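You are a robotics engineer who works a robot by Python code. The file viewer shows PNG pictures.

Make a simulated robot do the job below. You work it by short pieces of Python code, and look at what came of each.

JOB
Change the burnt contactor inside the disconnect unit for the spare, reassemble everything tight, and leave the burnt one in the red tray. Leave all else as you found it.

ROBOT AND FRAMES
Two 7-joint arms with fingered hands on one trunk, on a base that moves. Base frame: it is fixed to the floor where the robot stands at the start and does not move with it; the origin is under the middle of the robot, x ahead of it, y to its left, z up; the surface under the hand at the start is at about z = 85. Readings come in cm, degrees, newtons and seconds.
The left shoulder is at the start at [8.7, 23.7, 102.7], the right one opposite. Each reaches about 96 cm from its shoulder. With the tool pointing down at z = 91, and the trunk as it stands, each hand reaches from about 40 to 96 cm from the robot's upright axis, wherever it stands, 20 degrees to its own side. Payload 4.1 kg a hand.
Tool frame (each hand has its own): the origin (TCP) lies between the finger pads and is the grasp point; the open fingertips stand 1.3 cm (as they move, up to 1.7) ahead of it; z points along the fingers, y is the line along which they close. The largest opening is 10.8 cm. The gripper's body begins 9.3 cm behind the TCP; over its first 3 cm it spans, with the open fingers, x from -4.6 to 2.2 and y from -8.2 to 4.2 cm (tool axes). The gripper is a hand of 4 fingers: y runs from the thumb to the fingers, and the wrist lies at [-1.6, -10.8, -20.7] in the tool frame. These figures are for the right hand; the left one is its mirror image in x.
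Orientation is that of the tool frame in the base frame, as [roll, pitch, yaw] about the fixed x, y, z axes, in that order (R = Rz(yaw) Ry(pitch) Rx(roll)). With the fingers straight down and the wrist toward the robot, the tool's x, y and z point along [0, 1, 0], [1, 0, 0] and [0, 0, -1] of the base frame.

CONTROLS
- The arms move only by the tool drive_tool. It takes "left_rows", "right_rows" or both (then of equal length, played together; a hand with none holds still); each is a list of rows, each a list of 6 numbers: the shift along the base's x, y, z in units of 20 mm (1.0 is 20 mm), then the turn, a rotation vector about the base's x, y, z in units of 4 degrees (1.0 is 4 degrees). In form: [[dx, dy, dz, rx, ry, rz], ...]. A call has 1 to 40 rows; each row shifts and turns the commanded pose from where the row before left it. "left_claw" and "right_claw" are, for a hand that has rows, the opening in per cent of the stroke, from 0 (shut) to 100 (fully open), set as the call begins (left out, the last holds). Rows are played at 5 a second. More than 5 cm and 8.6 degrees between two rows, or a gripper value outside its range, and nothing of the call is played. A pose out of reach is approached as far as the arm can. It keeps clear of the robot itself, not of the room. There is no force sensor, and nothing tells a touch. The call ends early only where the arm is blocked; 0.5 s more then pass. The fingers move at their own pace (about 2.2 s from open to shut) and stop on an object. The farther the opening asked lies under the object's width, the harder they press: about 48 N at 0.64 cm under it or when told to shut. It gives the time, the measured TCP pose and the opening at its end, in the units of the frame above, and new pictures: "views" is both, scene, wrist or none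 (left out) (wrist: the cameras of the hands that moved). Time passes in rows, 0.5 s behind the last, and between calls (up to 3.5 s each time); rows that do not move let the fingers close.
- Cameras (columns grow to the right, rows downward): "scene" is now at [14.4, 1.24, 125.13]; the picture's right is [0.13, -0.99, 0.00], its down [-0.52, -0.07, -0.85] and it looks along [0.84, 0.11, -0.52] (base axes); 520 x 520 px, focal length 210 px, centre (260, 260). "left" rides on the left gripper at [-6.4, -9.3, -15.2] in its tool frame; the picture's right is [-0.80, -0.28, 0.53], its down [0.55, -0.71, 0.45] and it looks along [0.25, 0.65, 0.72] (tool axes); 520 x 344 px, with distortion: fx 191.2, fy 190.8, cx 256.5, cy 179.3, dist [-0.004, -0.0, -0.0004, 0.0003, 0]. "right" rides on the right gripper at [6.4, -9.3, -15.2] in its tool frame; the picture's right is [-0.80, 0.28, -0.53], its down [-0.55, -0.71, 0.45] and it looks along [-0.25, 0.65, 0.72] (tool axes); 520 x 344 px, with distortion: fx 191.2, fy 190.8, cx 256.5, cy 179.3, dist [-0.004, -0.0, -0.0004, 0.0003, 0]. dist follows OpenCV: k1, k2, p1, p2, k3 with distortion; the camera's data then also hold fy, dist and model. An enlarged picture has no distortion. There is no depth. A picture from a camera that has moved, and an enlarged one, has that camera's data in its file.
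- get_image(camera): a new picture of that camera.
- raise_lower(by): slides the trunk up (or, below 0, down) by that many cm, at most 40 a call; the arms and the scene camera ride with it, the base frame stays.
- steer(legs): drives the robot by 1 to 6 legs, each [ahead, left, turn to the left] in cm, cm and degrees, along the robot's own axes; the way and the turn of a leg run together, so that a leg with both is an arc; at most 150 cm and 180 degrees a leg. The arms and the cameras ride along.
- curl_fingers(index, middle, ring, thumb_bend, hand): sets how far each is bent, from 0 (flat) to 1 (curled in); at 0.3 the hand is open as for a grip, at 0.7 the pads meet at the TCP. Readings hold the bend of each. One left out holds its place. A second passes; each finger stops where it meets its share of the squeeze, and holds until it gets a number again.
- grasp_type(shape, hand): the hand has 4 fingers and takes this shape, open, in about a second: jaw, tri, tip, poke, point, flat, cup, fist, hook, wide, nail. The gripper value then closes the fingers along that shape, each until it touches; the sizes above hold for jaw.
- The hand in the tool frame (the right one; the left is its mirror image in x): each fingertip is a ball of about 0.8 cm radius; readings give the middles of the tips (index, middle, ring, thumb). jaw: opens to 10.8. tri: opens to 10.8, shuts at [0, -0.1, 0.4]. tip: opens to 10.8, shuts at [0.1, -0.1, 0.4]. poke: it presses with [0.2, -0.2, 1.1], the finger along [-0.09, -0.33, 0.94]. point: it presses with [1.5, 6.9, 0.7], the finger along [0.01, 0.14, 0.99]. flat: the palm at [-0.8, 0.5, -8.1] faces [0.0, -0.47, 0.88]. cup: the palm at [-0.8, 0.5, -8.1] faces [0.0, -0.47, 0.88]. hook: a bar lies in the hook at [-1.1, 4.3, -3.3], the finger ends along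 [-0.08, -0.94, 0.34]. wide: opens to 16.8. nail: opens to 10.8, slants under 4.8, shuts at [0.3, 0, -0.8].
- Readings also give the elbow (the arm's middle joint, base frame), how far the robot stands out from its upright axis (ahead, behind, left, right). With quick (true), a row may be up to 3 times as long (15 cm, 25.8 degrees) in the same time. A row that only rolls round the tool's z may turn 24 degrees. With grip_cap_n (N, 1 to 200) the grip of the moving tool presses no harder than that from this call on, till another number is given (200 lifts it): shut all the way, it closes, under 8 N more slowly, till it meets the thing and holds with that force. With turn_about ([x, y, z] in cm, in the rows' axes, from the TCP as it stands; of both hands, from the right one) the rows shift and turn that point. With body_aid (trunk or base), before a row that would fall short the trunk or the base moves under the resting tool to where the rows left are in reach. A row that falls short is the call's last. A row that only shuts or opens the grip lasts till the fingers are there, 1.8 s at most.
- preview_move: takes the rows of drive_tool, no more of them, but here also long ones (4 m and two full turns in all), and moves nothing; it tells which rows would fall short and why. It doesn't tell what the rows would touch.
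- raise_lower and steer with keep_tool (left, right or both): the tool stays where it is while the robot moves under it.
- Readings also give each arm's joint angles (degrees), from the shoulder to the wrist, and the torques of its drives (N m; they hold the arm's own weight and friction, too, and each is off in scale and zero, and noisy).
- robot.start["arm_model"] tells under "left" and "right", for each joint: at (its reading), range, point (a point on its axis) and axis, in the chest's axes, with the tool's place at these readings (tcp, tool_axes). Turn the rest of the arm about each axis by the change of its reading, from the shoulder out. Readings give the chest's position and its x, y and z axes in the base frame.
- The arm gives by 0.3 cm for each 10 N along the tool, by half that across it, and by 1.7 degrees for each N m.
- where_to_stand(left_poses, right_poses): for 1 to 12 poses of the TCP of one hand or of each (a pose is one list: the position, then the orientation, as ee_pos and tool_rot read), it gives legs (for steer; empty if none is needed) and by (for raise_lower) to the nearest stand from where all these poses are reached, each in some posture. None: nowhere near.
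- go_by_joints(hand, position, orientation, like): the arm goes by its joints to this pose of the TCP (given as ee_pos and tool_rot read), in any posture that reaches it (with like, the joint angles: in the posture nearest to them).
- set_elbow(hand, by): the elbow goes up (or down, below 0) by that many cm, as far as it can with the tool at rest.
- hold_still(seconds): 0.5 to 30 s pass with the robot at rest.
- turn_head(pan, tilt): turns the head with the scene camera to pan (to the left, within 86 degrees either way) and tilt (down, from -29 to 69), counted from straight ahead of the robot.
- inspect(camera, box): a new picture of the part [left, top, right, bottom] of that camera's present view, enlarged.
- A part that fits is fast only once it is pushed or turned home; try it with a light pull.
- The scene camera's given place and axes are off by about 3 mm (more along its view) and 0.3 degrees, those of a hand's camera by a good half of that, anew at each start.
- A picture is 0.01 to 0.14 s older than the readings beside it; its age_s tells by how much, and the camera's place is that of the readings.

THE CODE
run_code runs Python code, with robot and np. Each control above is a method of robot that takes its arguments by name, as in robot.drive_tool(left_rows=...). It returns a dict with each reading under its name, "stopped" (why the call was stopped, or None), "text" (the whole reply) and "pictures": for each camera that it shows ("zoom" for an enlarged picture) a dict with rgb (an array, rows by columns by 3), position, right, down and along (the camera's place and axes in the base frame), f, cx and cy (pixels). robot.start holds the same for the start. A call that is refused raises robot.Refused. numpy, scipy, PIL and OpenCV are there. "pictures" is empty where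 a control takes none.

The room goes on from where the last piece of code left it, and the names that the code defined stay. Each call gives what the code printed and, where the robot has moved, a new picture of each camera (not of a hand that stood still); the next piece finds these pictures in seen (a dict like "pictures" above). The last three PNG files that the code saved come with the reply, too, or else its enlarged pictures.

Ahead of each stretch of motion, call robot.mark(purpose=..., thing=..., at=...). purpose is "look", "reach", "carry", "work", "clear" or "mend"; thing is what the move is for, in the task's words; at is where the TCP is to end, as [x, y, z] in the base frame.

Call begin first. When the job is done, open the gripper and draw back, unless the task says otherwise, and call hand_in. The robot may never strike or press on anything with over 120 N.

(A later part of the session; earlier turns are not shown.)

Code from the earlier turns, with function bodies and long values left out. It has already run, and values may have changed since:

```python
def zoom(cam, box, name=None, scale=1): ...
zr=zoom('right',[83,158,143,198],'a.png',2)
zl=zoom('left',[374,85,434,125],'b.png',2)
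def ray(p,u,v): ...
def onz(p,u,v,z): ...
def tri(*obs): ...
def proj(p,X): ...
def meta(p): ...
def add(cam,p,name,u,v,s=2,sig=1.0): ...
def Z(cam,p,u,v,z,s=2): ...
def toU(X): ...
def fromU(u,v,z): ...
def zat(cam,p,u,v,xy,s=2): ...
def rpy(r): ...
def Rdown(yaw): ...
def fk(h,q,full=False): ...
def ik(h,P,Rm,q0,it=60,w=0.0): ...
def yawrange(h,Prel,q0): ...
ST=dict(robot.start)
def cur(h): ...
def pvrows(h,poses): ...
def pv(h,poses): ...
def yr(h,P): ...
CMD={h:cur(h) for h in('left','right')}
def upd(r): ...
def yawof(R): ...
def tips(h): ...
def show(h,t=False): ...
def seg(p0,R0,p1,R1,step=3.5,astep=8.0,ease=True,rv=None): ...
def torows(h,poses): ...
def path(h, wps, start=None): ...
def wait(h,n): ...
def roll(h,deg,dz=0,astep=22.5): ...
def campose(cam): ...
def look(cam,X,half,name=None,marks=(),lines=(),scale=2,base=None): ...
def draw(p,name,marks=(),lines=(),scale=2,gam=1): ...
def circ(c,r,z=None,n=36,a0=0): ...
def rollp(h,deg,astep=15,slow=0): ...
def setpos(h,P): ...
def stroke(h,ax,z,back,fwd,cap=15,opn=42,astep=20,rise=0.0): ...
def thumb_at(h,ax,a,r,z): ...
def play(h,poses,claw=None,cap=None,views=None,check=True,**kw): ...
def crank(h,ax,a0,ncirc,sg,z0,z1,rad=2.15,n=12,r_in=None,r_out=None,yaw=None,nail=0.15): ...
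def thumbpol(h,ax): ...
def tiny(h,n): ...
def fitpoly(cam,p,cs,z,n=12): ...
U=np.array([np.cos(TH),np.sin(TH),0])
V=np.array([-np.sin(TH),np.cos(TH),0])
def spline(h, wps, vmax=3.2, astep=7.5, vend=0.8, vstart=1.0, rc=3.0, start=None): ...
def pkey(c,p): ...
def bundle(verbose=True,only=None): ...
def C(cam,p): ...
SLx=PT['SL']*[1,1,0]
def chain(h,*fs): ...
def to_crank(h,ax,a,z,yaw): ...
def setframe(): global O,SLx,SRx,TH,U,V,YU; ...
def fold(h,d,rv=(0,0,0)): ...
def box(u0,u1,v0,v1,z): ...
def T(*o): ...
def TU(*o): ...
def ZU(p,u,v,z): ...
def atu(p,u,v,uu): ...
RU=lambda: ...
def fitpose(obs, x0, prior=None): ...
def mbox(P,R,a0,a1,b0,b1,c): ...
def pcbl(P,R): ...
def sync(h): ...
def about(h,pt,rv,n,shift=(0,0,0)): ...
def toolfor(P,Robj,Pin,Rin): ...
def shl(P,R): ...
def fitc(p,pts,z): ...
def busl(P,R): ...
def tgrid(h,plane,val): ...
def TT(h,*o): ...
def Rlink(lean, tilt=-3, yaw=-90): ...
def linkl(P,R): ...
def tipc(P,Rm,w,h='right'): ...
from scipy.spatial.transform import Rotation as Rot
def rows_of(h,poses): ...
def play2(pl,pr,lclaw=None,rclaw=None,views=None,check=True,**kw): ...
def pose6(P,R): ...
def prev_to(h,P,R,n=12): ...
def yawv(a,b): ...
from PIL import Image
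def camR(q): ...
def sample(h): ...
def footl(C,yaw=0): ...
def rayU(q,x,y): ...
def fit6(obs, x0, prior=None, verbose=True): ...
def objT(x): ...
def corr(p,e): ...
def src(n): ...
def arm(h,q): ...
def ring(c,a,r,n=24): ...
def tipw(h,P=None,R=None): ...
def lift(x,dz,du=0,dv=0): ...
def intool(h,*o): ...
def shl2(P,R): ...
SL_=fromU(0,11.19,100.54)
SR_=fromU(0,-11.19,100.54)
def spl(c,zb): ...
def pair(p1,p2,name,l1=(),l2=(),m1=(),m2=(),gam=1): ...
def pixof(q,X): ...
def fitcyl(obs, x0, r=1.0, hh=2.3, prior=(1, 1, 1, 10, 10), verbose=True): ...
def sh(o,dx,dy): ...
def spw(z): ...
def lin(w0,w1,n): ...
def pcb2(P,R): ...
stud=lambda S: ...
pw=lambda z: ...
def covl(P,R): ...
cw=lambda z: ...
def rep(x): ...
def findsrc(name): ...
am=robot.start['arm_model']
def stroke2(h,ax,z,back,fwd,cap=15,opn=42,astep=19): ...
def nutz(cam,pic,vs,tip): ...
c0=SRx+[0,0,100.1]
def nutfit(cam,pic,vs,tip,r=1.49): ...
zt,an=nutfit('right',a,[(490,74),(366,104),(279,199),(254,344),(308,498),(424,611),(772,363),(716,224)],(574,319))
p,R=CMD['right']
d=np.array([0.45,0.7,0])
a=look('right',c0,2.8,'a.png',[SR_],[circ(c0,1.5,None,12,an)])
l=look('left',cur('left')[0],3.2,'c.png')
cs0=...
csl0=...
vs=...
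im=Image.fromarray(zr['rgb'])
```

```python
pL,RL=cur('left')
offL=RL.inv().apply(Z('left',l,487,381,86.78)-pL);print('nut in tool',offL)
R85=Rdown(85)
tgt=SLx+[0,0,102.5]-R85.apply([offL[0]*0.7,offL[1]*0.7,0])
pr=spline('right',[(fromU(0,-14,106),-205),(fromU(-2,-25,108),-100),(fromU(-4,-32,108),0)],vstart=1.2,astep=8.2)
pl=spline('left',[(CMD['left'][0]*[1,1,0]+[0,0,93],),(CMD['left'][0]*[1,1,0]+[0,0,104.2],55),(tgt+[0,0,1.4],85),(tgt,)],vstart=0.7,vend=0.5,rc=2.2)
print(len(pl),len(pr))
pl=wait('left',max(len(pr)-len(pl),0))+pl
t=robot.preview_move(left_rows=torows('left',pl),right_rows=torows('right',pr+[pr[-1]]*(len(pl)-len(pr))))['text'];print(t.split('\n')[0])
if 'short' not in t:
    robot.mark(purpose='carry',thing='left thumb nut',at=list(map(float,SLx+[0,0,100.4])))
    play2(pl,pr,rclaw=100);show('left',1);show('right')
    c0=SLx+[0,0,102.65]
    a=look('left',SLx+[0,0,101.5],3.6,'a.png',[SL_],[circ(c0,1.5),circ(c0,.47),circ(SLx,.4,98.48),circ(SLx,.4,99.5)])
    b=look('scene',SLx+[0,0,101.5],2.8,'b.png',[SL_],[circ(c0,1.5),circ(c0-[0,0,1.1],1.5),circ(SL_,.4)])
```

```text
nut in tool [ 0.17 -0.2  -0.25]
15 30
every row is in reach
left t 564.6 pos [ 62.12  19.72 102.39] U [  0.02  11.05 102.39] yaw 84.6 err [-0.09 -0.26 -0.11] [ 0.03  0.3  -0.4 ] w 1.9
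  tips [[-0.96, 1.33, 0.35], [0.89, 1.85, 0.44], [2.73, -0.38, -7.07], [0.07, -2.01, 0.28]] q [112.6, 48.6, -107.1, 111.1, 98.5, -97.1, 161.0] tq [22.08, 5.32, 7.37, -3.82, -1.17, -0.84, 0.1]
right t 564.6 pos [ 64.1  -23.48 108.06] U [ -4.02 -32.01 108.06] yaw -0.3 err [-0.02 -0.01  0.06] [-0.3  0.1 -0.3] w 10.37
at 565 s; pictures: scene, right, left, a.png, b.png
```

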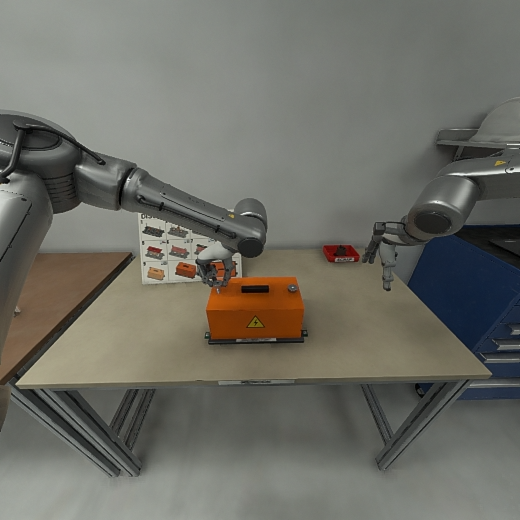

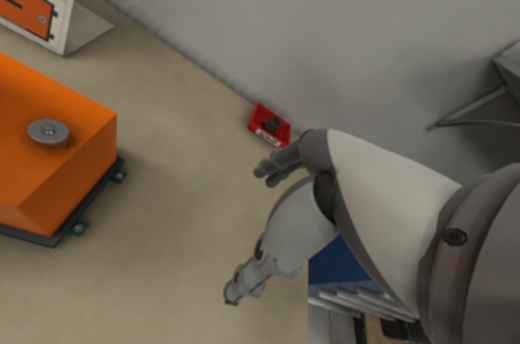

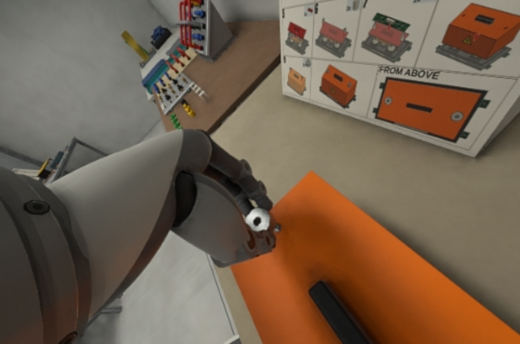

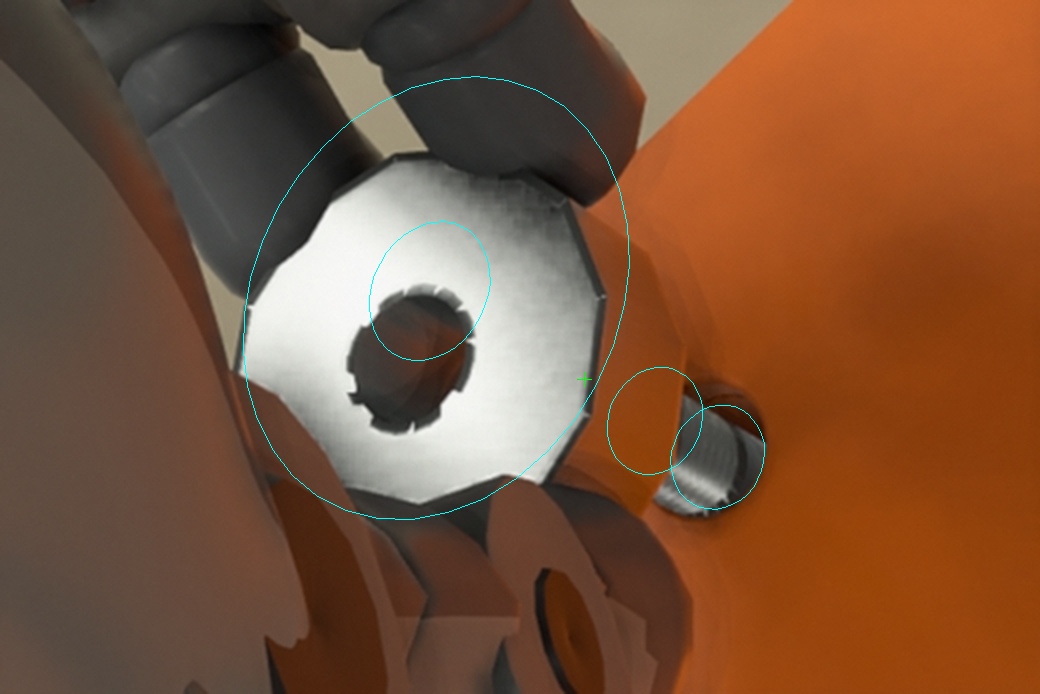

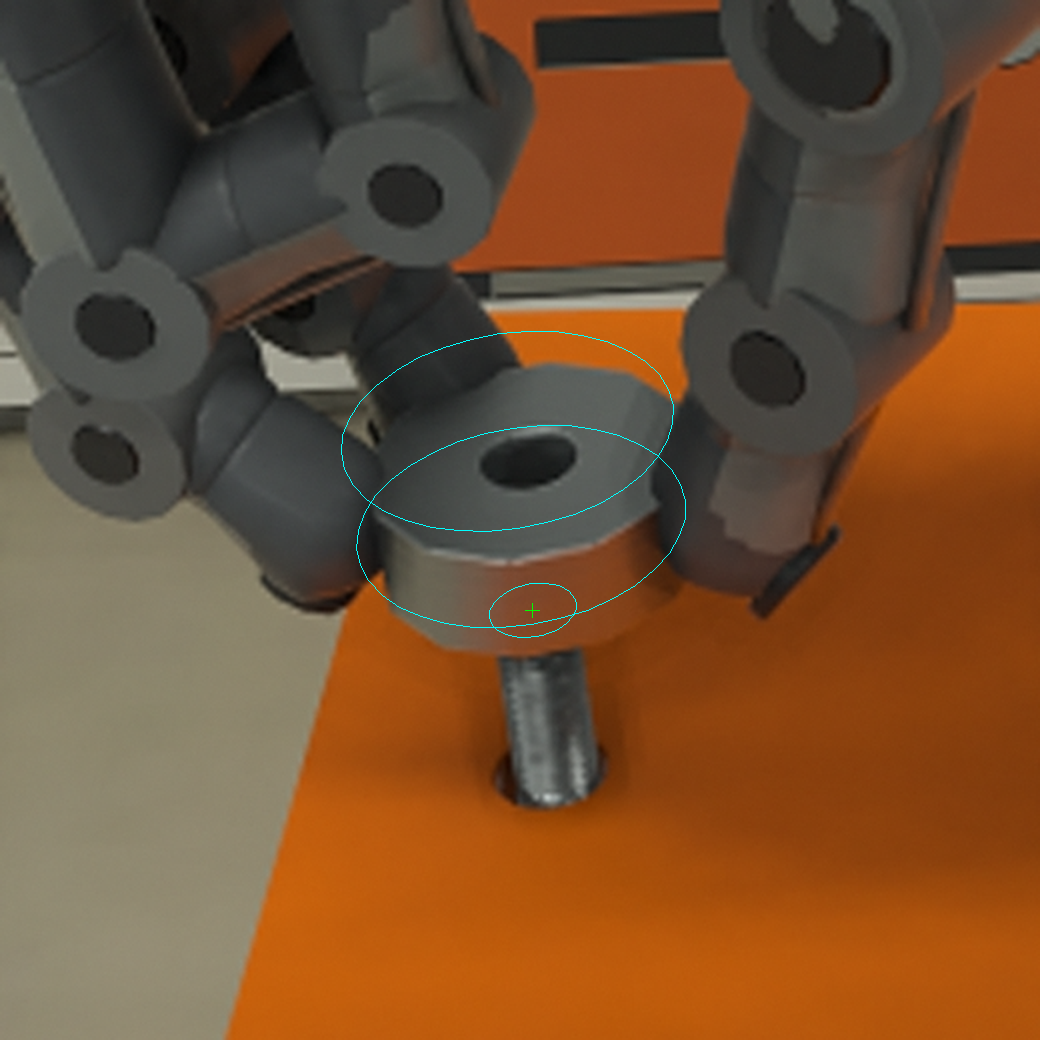

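```python
a2=look('left',SLx+[0,0,98.8],1.6,'a.png',[SLx+[0,0,98.48]],[circ(SLx,.4,z) for z in(98.48,99,99.5)])
sc=[(b,528,459,'ct'),(b,433,551,'t'),(b,508,561,'t'),(b,594,546,'t'),(b,549,363,'t'),(b,625,372,'t'),(b,497,656,'b'),(b,440,645,'b'),(b,390,606,'b')]
lc=[(411,360,'ct'),(607,297,'t'),(591,415,'t'),(566,200,'t'),(393,156,'t'),(247,305,'t'),(236,370,'t'),(420,504,'t'),(687,352,'b'),(650,260,'b')]
for dx,dy in ((0,0),(9,-17)):
    x=fitcyl(sc+[(a,u+dx,v+dy,k) for u,v,k in lc],[-0.2,11.0,101.5,0,0],r=1.49,hh=1.1)
    ax=Rot.from_rotvec(np.radians([x[3],x[4],0])).apply([0,0,1]);print('boss end',x[:3]-0.5*ax,'top',x[:3]+1.1*ax)
print(ZU(b,547,720,99.2),ZU(b,552,772,98.48))
for z in (102.55,102.65,102.75):print(z,ZU(b,528,459,z))
```

```text
cyl [ -0.4   10.87 101.49  -6.64   1.96] sd [0.01 0.02 0.01 0.73 0.5 ] res [ -0.5   2.5   0.2  -1.9   1.9   5.5   0.9  -1.   -0.4  -1.4  -0.2   1.6   2.7   1.4   1.    3.5  -2.1   1.2   1.6  -1.1 -13.   -0.4  -0.7]
boss end [ -0.41  10.82 100.99] top [ -0.36  11.   102.58]
cyl [ -0.29  10.95 101.43  -6.1    1.41] sd [0.01 0.02 0.01 0.65 0.5 ] res [ -0.4   4.5   0.9  -1.9   2.1   6.1  -0.3  -1.1   0.1  -1.4  -1.6   1.3   1.8   0.9   0.9   2.9  -1.6   2.    2.3  -0.4 -14.   -0.5  -0.4]
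boss end [ -0.3   10.89 100.93] top [ -0.26  11.06 102.52]
[ 0.03 11.21 99.2 ] [ 0.13 11.26 98.48]
102.55 [ -0.32  10.96 102.55]
102.65 [ -0.45  10.93 102.65]
102.75 [ -0.58  10.9  102.75]
at 565 s; pictures: a.png
```

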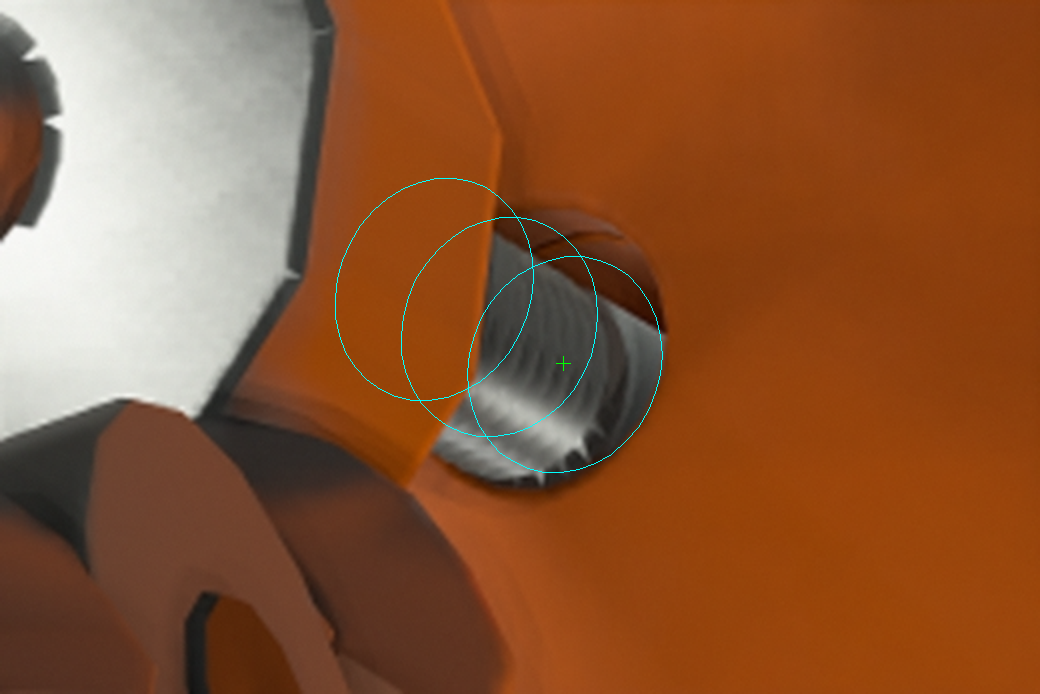

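```python
sc=[(b,528,459,'ct'),(b,433,551,'t'),(b,508,563,'t'),(b,598,548,'t'),(b,549,363,'t'),(b,625,372,'t'),(b,497,656,'b'),(b,440,645,'b'),(b,390,606,'b')]
lc=[(411,360,'ct'),(607,297,'t'),(591,415,'t'),(566,200,'t'),(393,156,'t'),(247,305,'t'),(687,352,'b'),(650,260,'b')]
for dx,dy in ((0,0),(9,-16)):
    x=fitcyl(sc+[(a,u+dx,v+dy,k) for u,v,k in lc],[-0.2,11.0,101.5,0,0],r=1.49,hh=1.1)
    ax=Rot.from_rotvec(np.radians([x[3],x[4],0])).apply([0,0,1]);print('boss end',x[:3]-0.5*ax,'top',x[:3]+1.1*ax)
def ring(x,h,r):
    Rr=Rot.from_rotvec(np.radians([x[3],x[4],0]));t=np.linspace(0,2*np.pi,37)
    return [fromU(*(x[:3]+Rr.apply([r*np.cos(s),r*np.sin(s),h]))) for s in t]
draw(b,'b.png',[SL_],[ring(x,1.1,1.49),ring(x,0,1.49),ring(x,1.1,.45)])
draw(a,'a.png',[SL_],[ring(x,1.1,1.49),ring(x,0,1.49),ring(x,1.1,.45)])
```

```text
cyl [ -0.4   10.92 101.5   -0.27   0.2 ] sd [0.01 0.01 0.01 0.65 0.49] res [-0.1 -1.  -0.4 -0.6  0.4  1.4 -0.4 -0.5 -0.8 -0.5 -0.8 -0.6  0.1  0.3  0.2 -0.7 -0.3 -0.1 -0.5 -0.3 -0.4]
boss end [ -0.4   10.92 101.  ] top [ -0.39  10.92 102.6 ]
cyl [ -0.29  10.99 101.44   0.95  -0.62] sd [0.01 0.02 0.01 0.88 0.46] res [ 0.1  0.6  0.3 -0.6  0.3  1.3 -1.6 -0.6 -0.4 -0.3 -1.6 -0.9 -0.8 -0.3 -0.1 -1.5  0.3  0.5 -0.2 -0.2 -0.3]
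boss end [ -0.28  11.   100.94] top [ -0.3   10.97 102.54]
at 565 s; pictures: b.png, a.png
```

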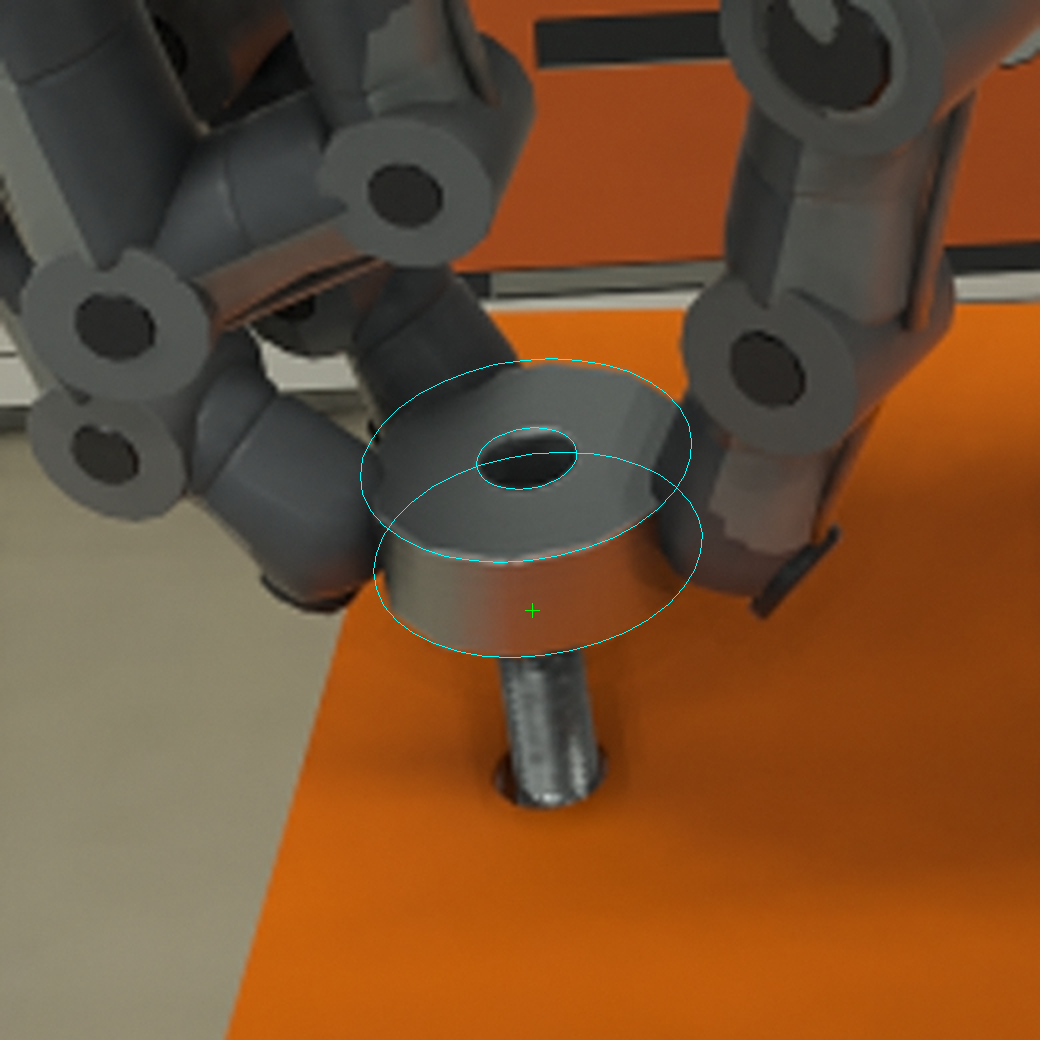

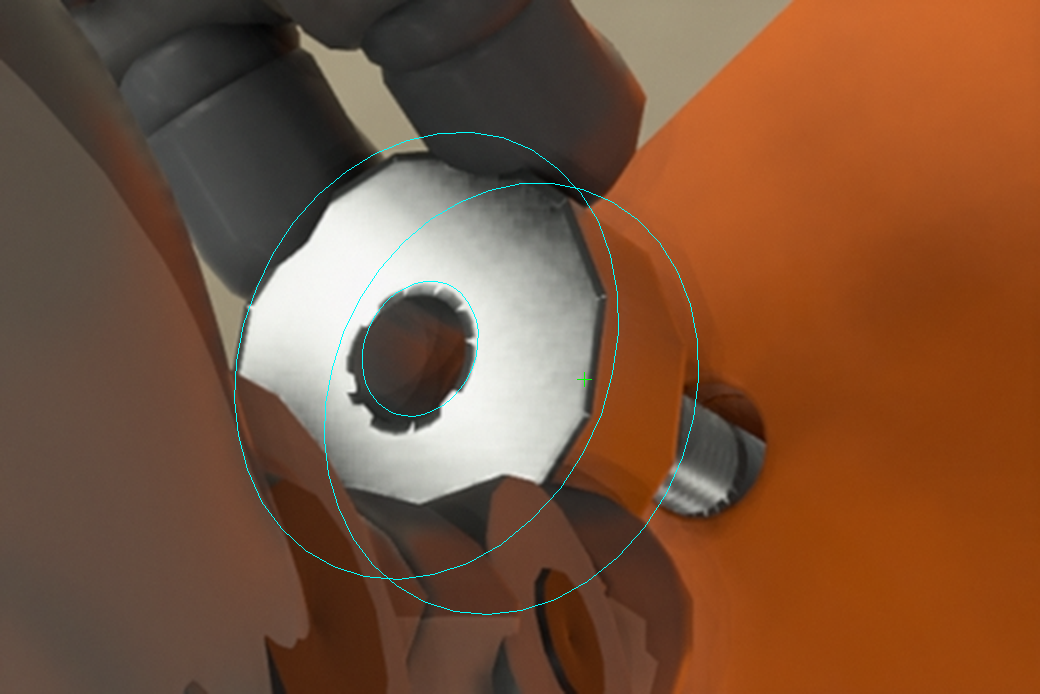

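```python
p,R=CMD['left'];d=0.29*U+0.22*V
ps=[(p+0.7*d+[0,0,-0.05],R),(p+d+[0,0,-0.15],R),(p+d+[0,0,-0.35],R),(p+d+[0,0,-0.62],R),(p+d+[0,0,-0.9],R)]
play('left',ps);show('left',1)
c0=SLx+[0,0,101.65]
a=look('left',SLx+[0,0,101],3.6,'a.png',[SL_],[circ(c0,1.5),circ(c0,.47)])
b=look('scene',SLx+[0,0,101],2.8,'b.png',[SL_],[circ(c0,1.5),circ(c0-[0,0,1.1],1.5)])
```

```text
left t 566.2 pos [ 62.33  19.99 101.45] U [  0.27  11.29 101.45] yaw 84.6 err [-0.13 -0.25 -0.15] [ 0.03  0.3  -0.4 ] w 1.87
  tips [[-0.96, 1.33, 0.35], [0.89, 1.85, 0.44], [2.73, -0.38, -7.07], [0.07, -2.01, 0.28]] q [111.6, 48.5, -107.5, 110.9, 97.4, -96.5, 161.0] tq [22.74, 5.77, 7.3, -4.12, -1.18, -0.88, 0.05]
at 566 s; pictures: scene, left, a.png, b.png
```

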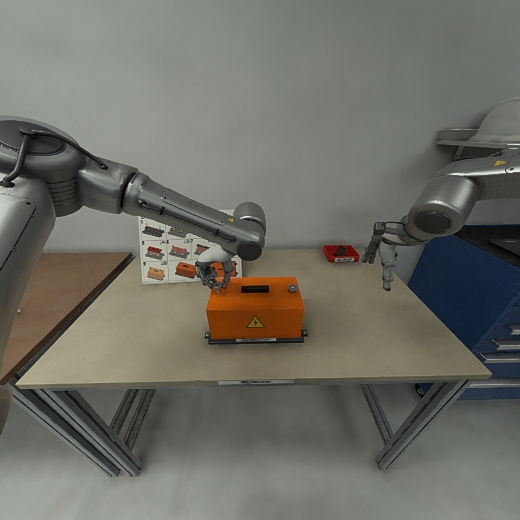

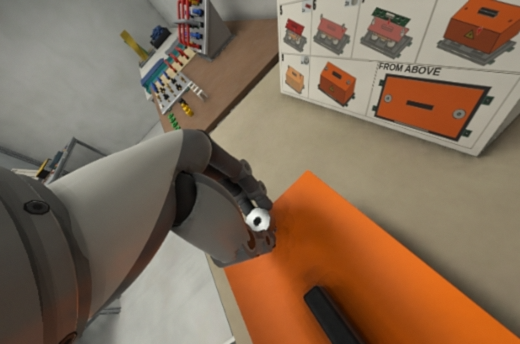

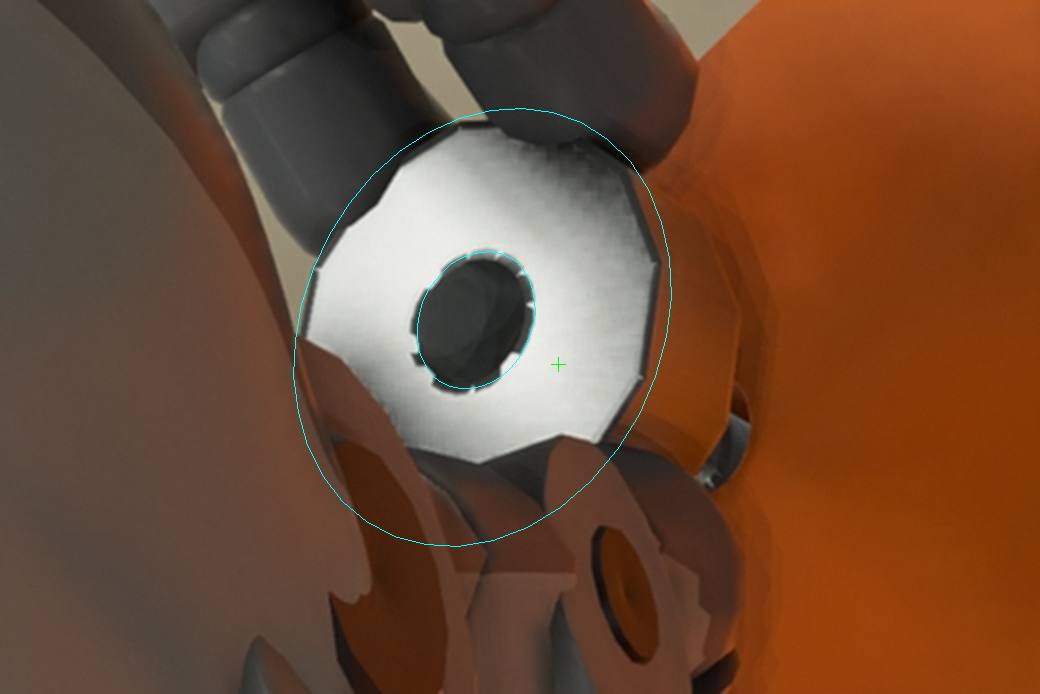

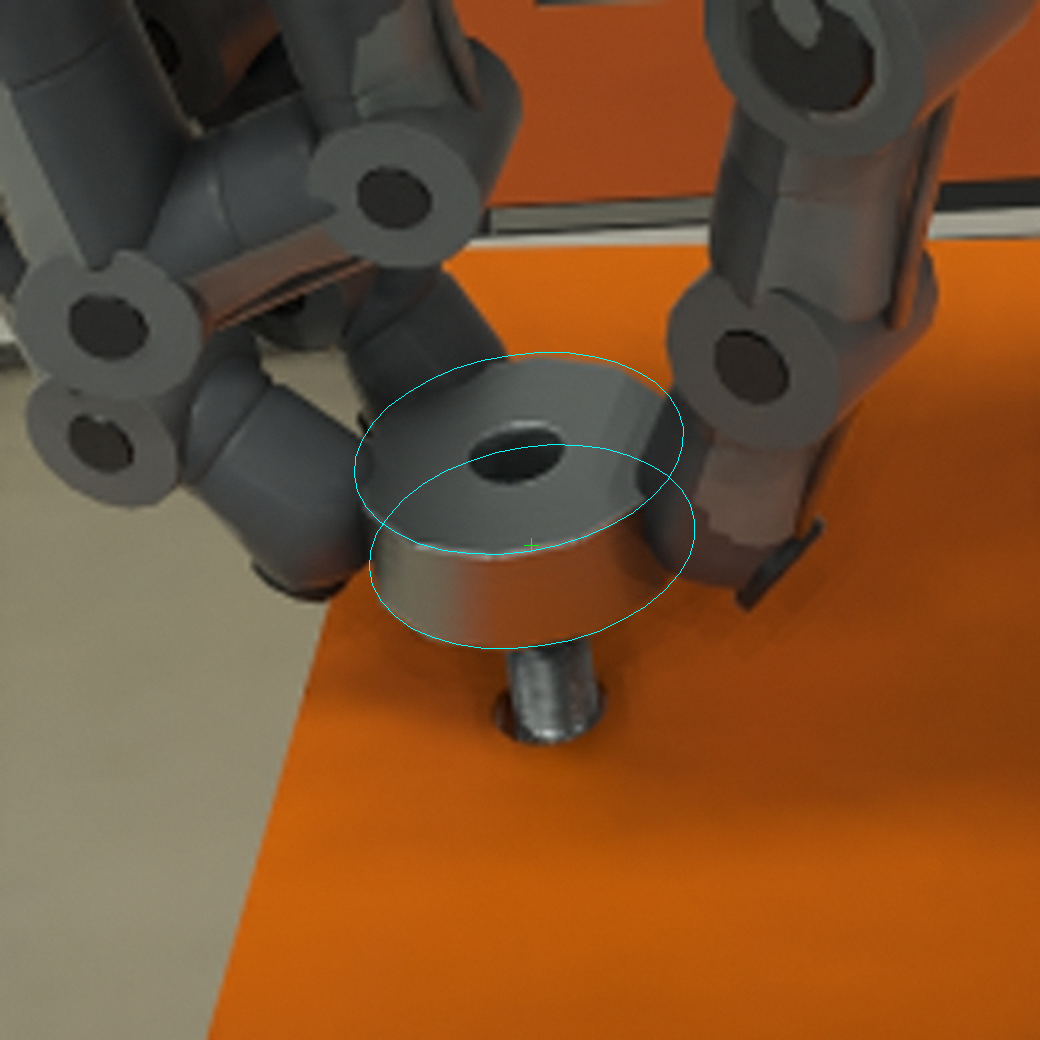

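```python
robot.mark(purpose='work',thing='left thumb nut',at=list(map(float,SLx+[0,0,100.3])))
p,R=CMD['left'];P=p.copy();P[2]=100.42
piv=p+R.apply([0.2,-0.18,0]);print(piv,SLx)
ps=chain('left',lambda:seg(p,R,P,R,step=0.4),lambda:about('left',piv,np.radians([0,0,-205]),26,shift=np.array([-0.05,-0.15,-0.12])))
print(len(ps))
play('left',ps);show('left',1)
c0=SLx+[0,0,100.55]
a=look('left',c0,2.6,'a.png',[SL_],[circ(c0,1.5),circ(c0,.47)])
b=look('scene',c0,2.8,'b.png',[SL_],[circ(c0,1.5),circ(c0-[0,0,1.1],1.5)])
```

```text
[ 62.25  20.08 101.6 ] [62.08 19.85  0.  ]
30
left t 572.7 pos [ 61.75  19.96 100.5 ] U [ -0.31  11.34 100.5 ] yaw -120.1 err [-0.18  0.09  0.2 ] [-0.08 -0.53 -0.1 ] w 1.95
  tips [[-0.96, 1.33, 0.35], [0.88, 1.69, 0.42], [2.73, -0.38, -7.07], [0.03, -2.18, 0.36]] q [92.1, 61.9, -83.9, 90.0, 139.6, -76.1, -80.1] tq [23.72, 3.85, 10.52, -2.96, 0.03, 1.07, -0.07]
at 573 s; pictures: scene, left, a.png, b.png
```

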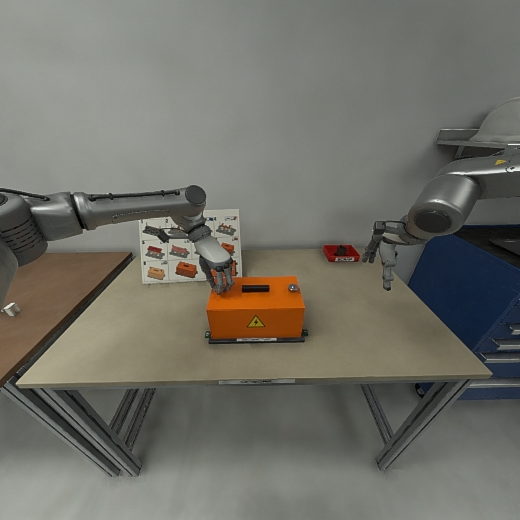

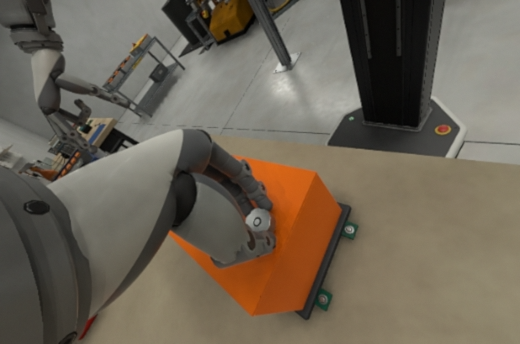

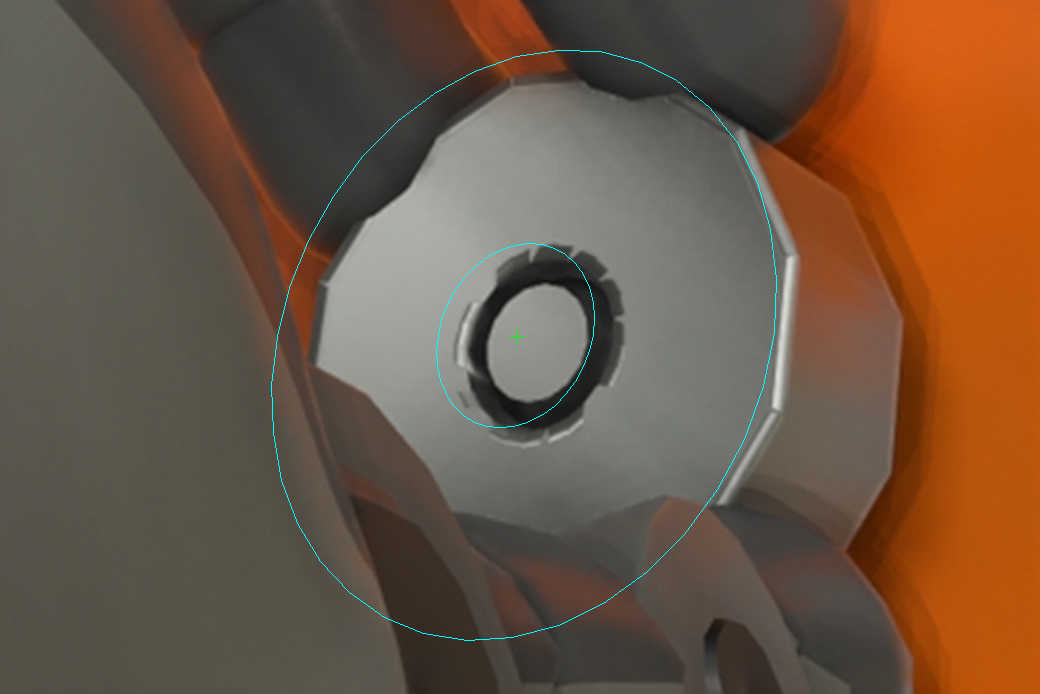

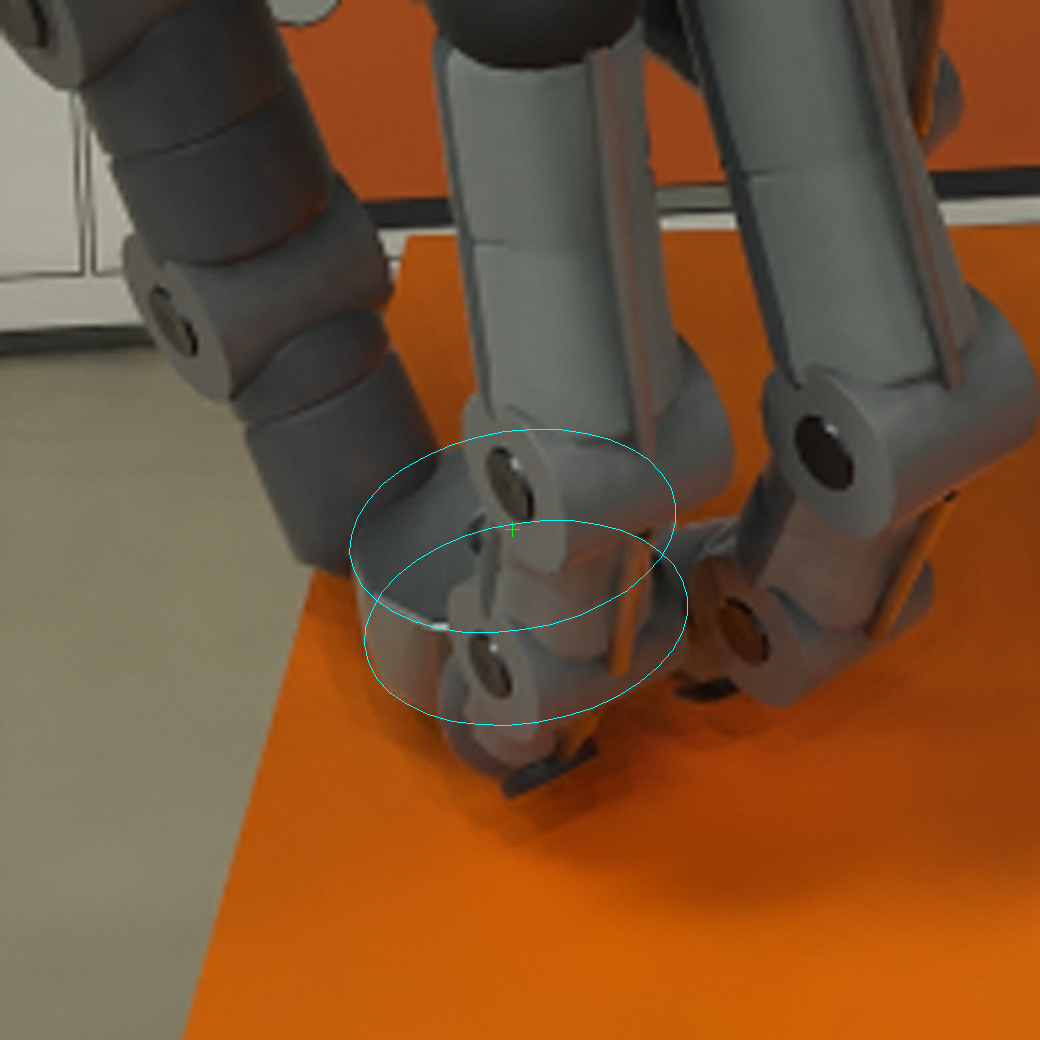

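```python
zt,an=nutfit('left',a,[(511,76),(743,124),(799,254),(782,411),(319,284),(309,363),(360,218)],(538,342))
AXL=SLx+[0.08,0.05,0]
for lo in (-125,-155,-185):
    print(lo,pv('left',[(AXL+[0,0,100.3],Rdown(y)) for y in (-60,10,85,10,-60,-110,lo)]))
print([ST[k] for k in ST if 'allow' in k]);print(am['left']['range'])
```

```text
z 100.517 angle 13.4 off [-0.07 -0.04] rms 0.098
-125 (None, 'every row is in reach')
-155 (None, 'every row is in reach')
-185 (None, 'every row is in reach')
[[320.0, -30.0], [120.0, -60.0]]
[[-66.0, 170.0], [-23.0, 147.0], [-147.0, 147.0], [2.0, 144.0], [-164.0, 164.0], [-115.0, 115.0], [-172.0, 172.0]]
at 573 s; pictures: scene
```

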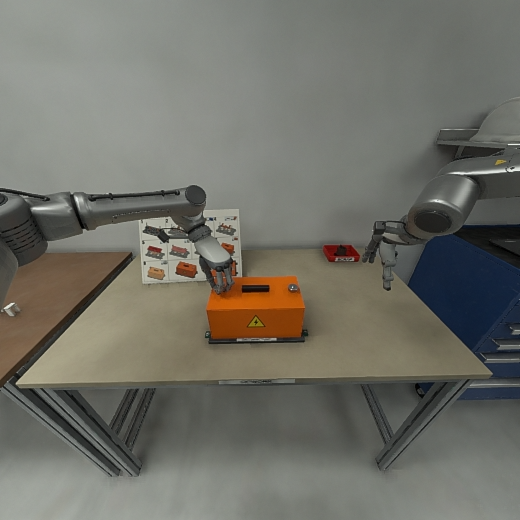

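```python
stroke2('left',AXL,100.32,180,-240,opn=43)
stroke2('left',AXL,100.24,240,-240,opn=43)
show('left',1)
c0=SLx+[0,0,100.36]
a=look('left',c0,2.6,'a.png',[SL_],[circ(c0,1.5)])
```

```text
left t 581.5 pos [ 62.11  19.98 100.5 ] U [  0.05  11.31 100.5 ] yaw 179.7 err [-0.05  0.08  0.18] [ 0.1 -0.  -0.3] w 2.25
left t 591.5 pos [ 62.02  19.88 100.34] U [ -0.05  11.22 100.34] yaw 179.8 err [-0.14 -0.02  0.1 ] [-0.7 -0.1 -0.2] w 2.14
left t 591.5 pos [ 62.02  19.88 100.34] U [ -0.05  11.22 100.34] yaw 179.8 err [-0.14 -0.02  0.1 ] [-0.7 -0.1 -0.2] w 2.14
  tips [[-1.01, 1.66, 0.46], [0.85, 1.86, 0.41], [2.72, -0.47, -7.13], [0.11, -1.9, 0.34]] q [93.0, 47.1, -82.0, 78.8, 131.3, -109.3, -126.0] tq [25.97, 4.85, 9.33, -2.11, 0.43, 0.02, -0.12]
at 591 s; pictures: scene, left, a.png
```

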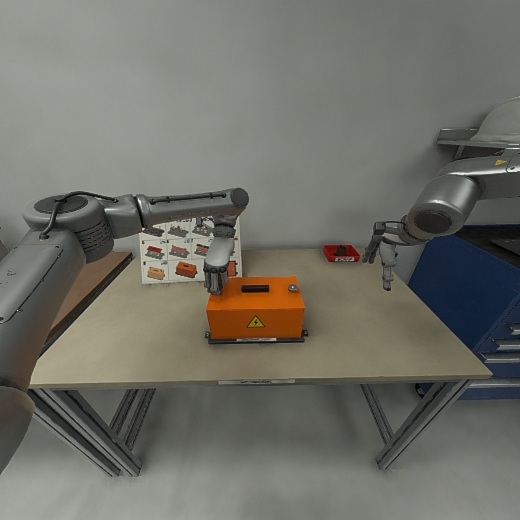

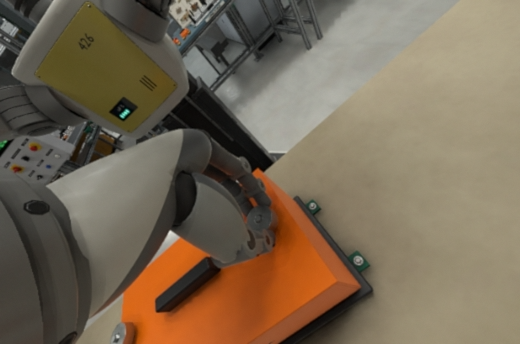

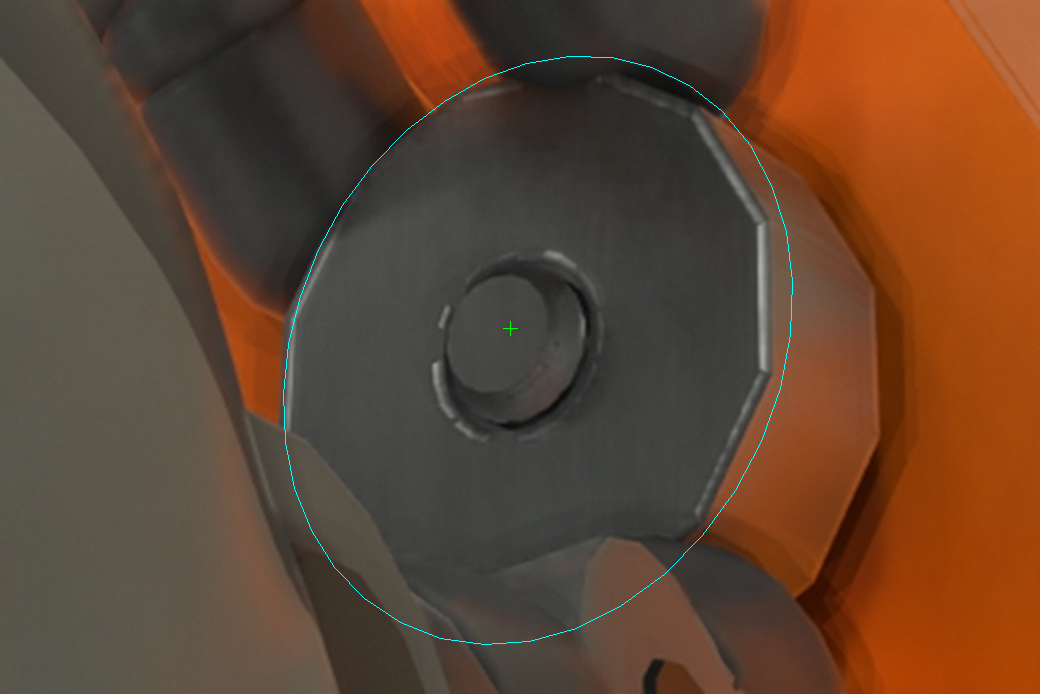

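```python
nutfit('left',a,[(698,108),(770,221),(771,374),(703,526),(286,316)],(497,333))
for z,cap in ((100.14,15),(100.06,15),(99.98,20)):
    stroke2('left',AXL,z,240,-240,opn=43,cap=cap)
show('left',1)
c0=SLx+[0,0,100.12]
a=look('left',c0,2.6,'a.png',[SL_],[circ(c0,1.5)])
```

```text
z 100.354 angle -6.6 off [0. 0.] rms 0.005
left t 601.3 pos [ 61.99  19.77 100.2 ] U [ -0.1   11.11 100.2 ] yaw 179.8 err [-0.17 -0.13  0.06] [-0.7  0.1 -0.2] w 2.18
left t 610.7 pos [ 62.    19.65 100.1 ] U [ -0.1   10.99 100.1 ] yaw 179.6 err [-0.16 -0.25  0.04] [-0.3  0.  -0.4] w 2.04
left t 619.6 pos [ 62.12  19.97 100.17] U [  0.06  11.29 100.17] yaw 179.6 err [-0.04  0.07  0.19] [-0.  -0.1 -0.4] w 2.06
left t 619.6 pos [ 62.12  19.97 100.17] U [  0.06  11.29 100.17] yaw 179.6 err [-0.04  0.07  0.19] [-0.  -0.1 -0.4] w 2.06
  tips [[-1.0, 1.57, 0.39], [1.06, 1.77, 0.4], [2.68, -0.51, -7.0], [0.06, -1.89, 0.35]] q [92.5, 46.9, -82.0, 78.9, 130.4, -109.4, -125.9] tq [25.43, 3.93, 8.88, -1.13, 0.48, 0.35, -0.1]
at 620 s; pictures: scene, a.png
```

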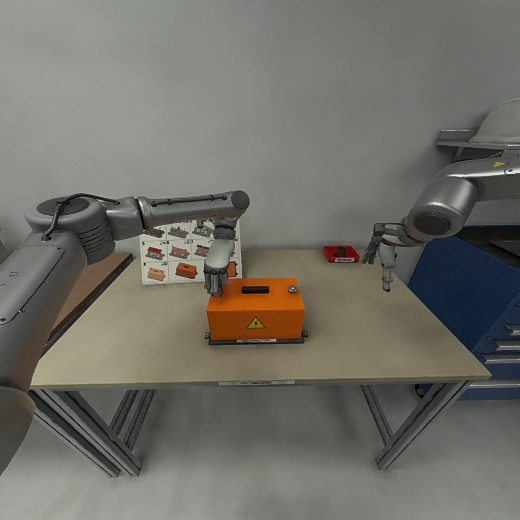

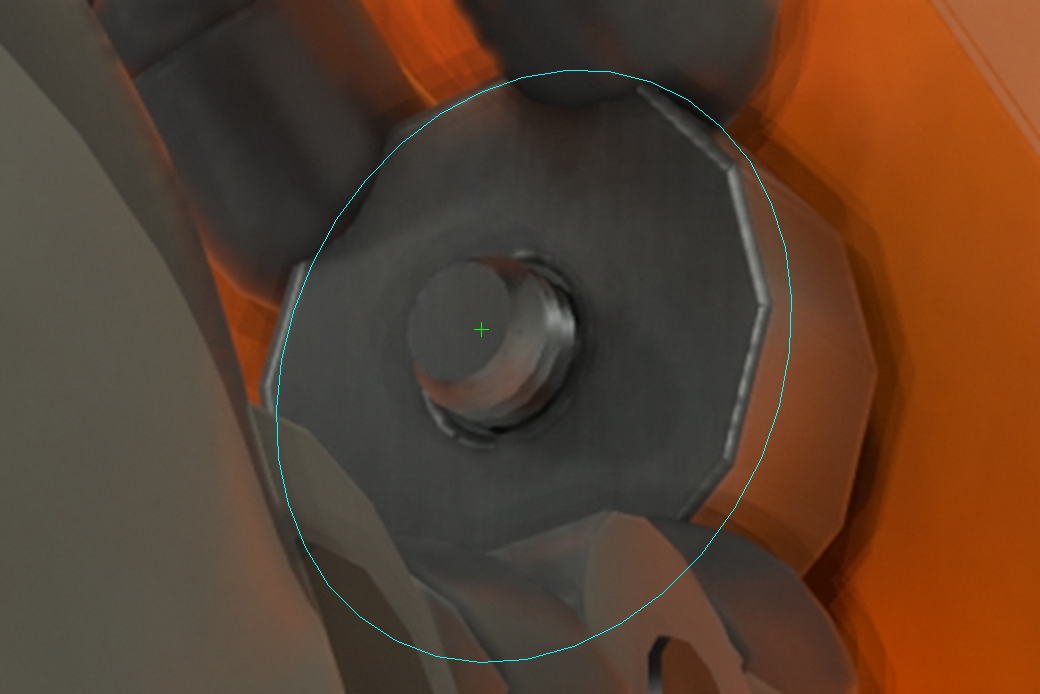

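```python
zt,an=nutfit('left',a,[(737,164),(774,303),(733,462),(260,386),(297,264)],(460,321))
yg=an+15+30*round((35-an-15)/30);y0=yawof(CMD['left'][1]);back=(yg-y0)%360;print(yg,y0,back)
stroke2('left',AXL,99.9,back,-100,cap=30,astep=12,opn=43)
show('left',1)
c0=SLx+[0,0,100.08]
a=look('left',c0,2.6,'a.png',[SL_],[circ(c0,1.5,None,12,an-100)])
```

```text
z 100.100 angle 8.1 off [ 0.01 -0.01] rms 0.028
23.10451948051869 -179.99999999999986 203.10451948051855
left t 627.9 pos [61.85 19.97 99.94] U [-0.21 11.33 99.94] yaw -77.1 err [-0.31  0.07  0.04] [-0.44 -0.31 -0.21] w 1.67
left t 627.9 pos [61.85 19.97 99.94] U [-0.21 11.33 99.94] yaw -77.1 err [-0.31  0.07  0.04] [-0.44 -0.31 -0.21] w 1.67
  tips [[-1.08, 1.57, 0.45], [0.99, 1.55, 0.35], [2.76, -0.35, -7.15], [0.16, -1.89, 0.16]] q [99.4, 72.1, -97.7, 108.8, 127.8, -41.8, -37.3] tq [21.02, 3.54, 10.96, -4.27, -0.62, 1.28, -0.04]
at 628 s; pictures: scene, left, a.png
```

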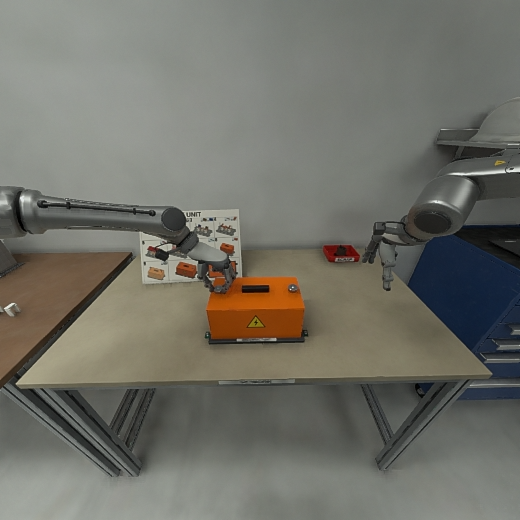

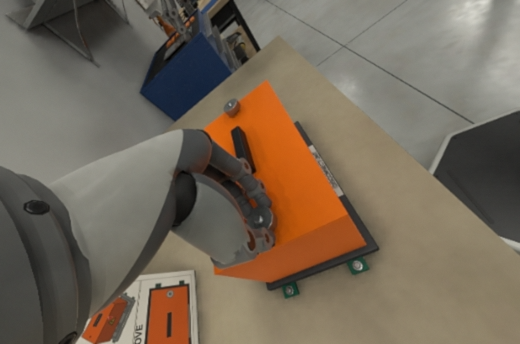

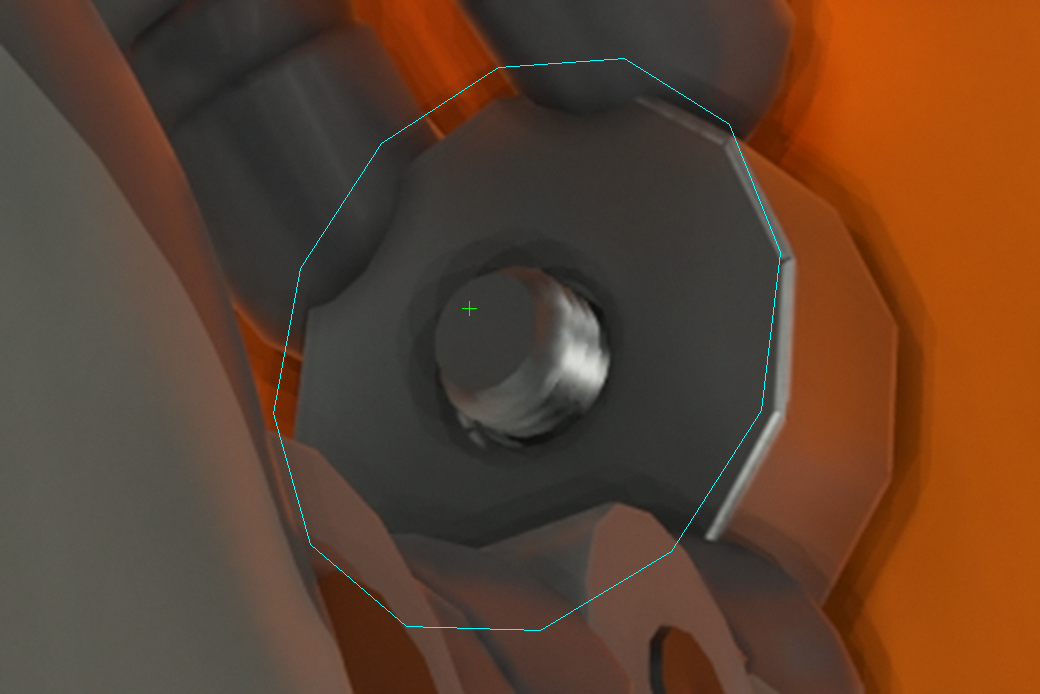

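```python
zt,an=nutfit('left',a,[(731,135),(795,258),(785,413),(306,309)],(486,331));print('followed',(8.1-100+15)%30-15)
p,R=CMD['left']
play('left',lin((p,R),(p,Rot.from_rotvec(np.radians([0,0,-45]))*R),7));show('left',1)
a=look('left',c0,2.6,'a.png',[SL_],[circ(c0,1.5,None,12,an-45)])
```

```text
z 100.103 angle 2.1 off [0. 0.] rms 0.006
followed -1.9000000000000057
left t 629.8 pos [61.88 19.94 99.93] U [-0.18 11.3  99.93] yaw -121.9 err [-0.28  0.04  0.03] [-0.38 -0.23 -0.01] w 1.67
  tips [[-1.08, 1.57, 0.45], [0.97, 1.51, 0.42], [2.76, -0.35, -7.15], [0.16, -1.89, 0.16]] q [91.5, 60.7, -83.9, 88.5, 139.7, -77.2, -82.5] tq [25.06, 4.21, 10.63, -1.97, 0.49, 0.57, -0.14]
at 630 s; pictures: scene, left, a.png
```

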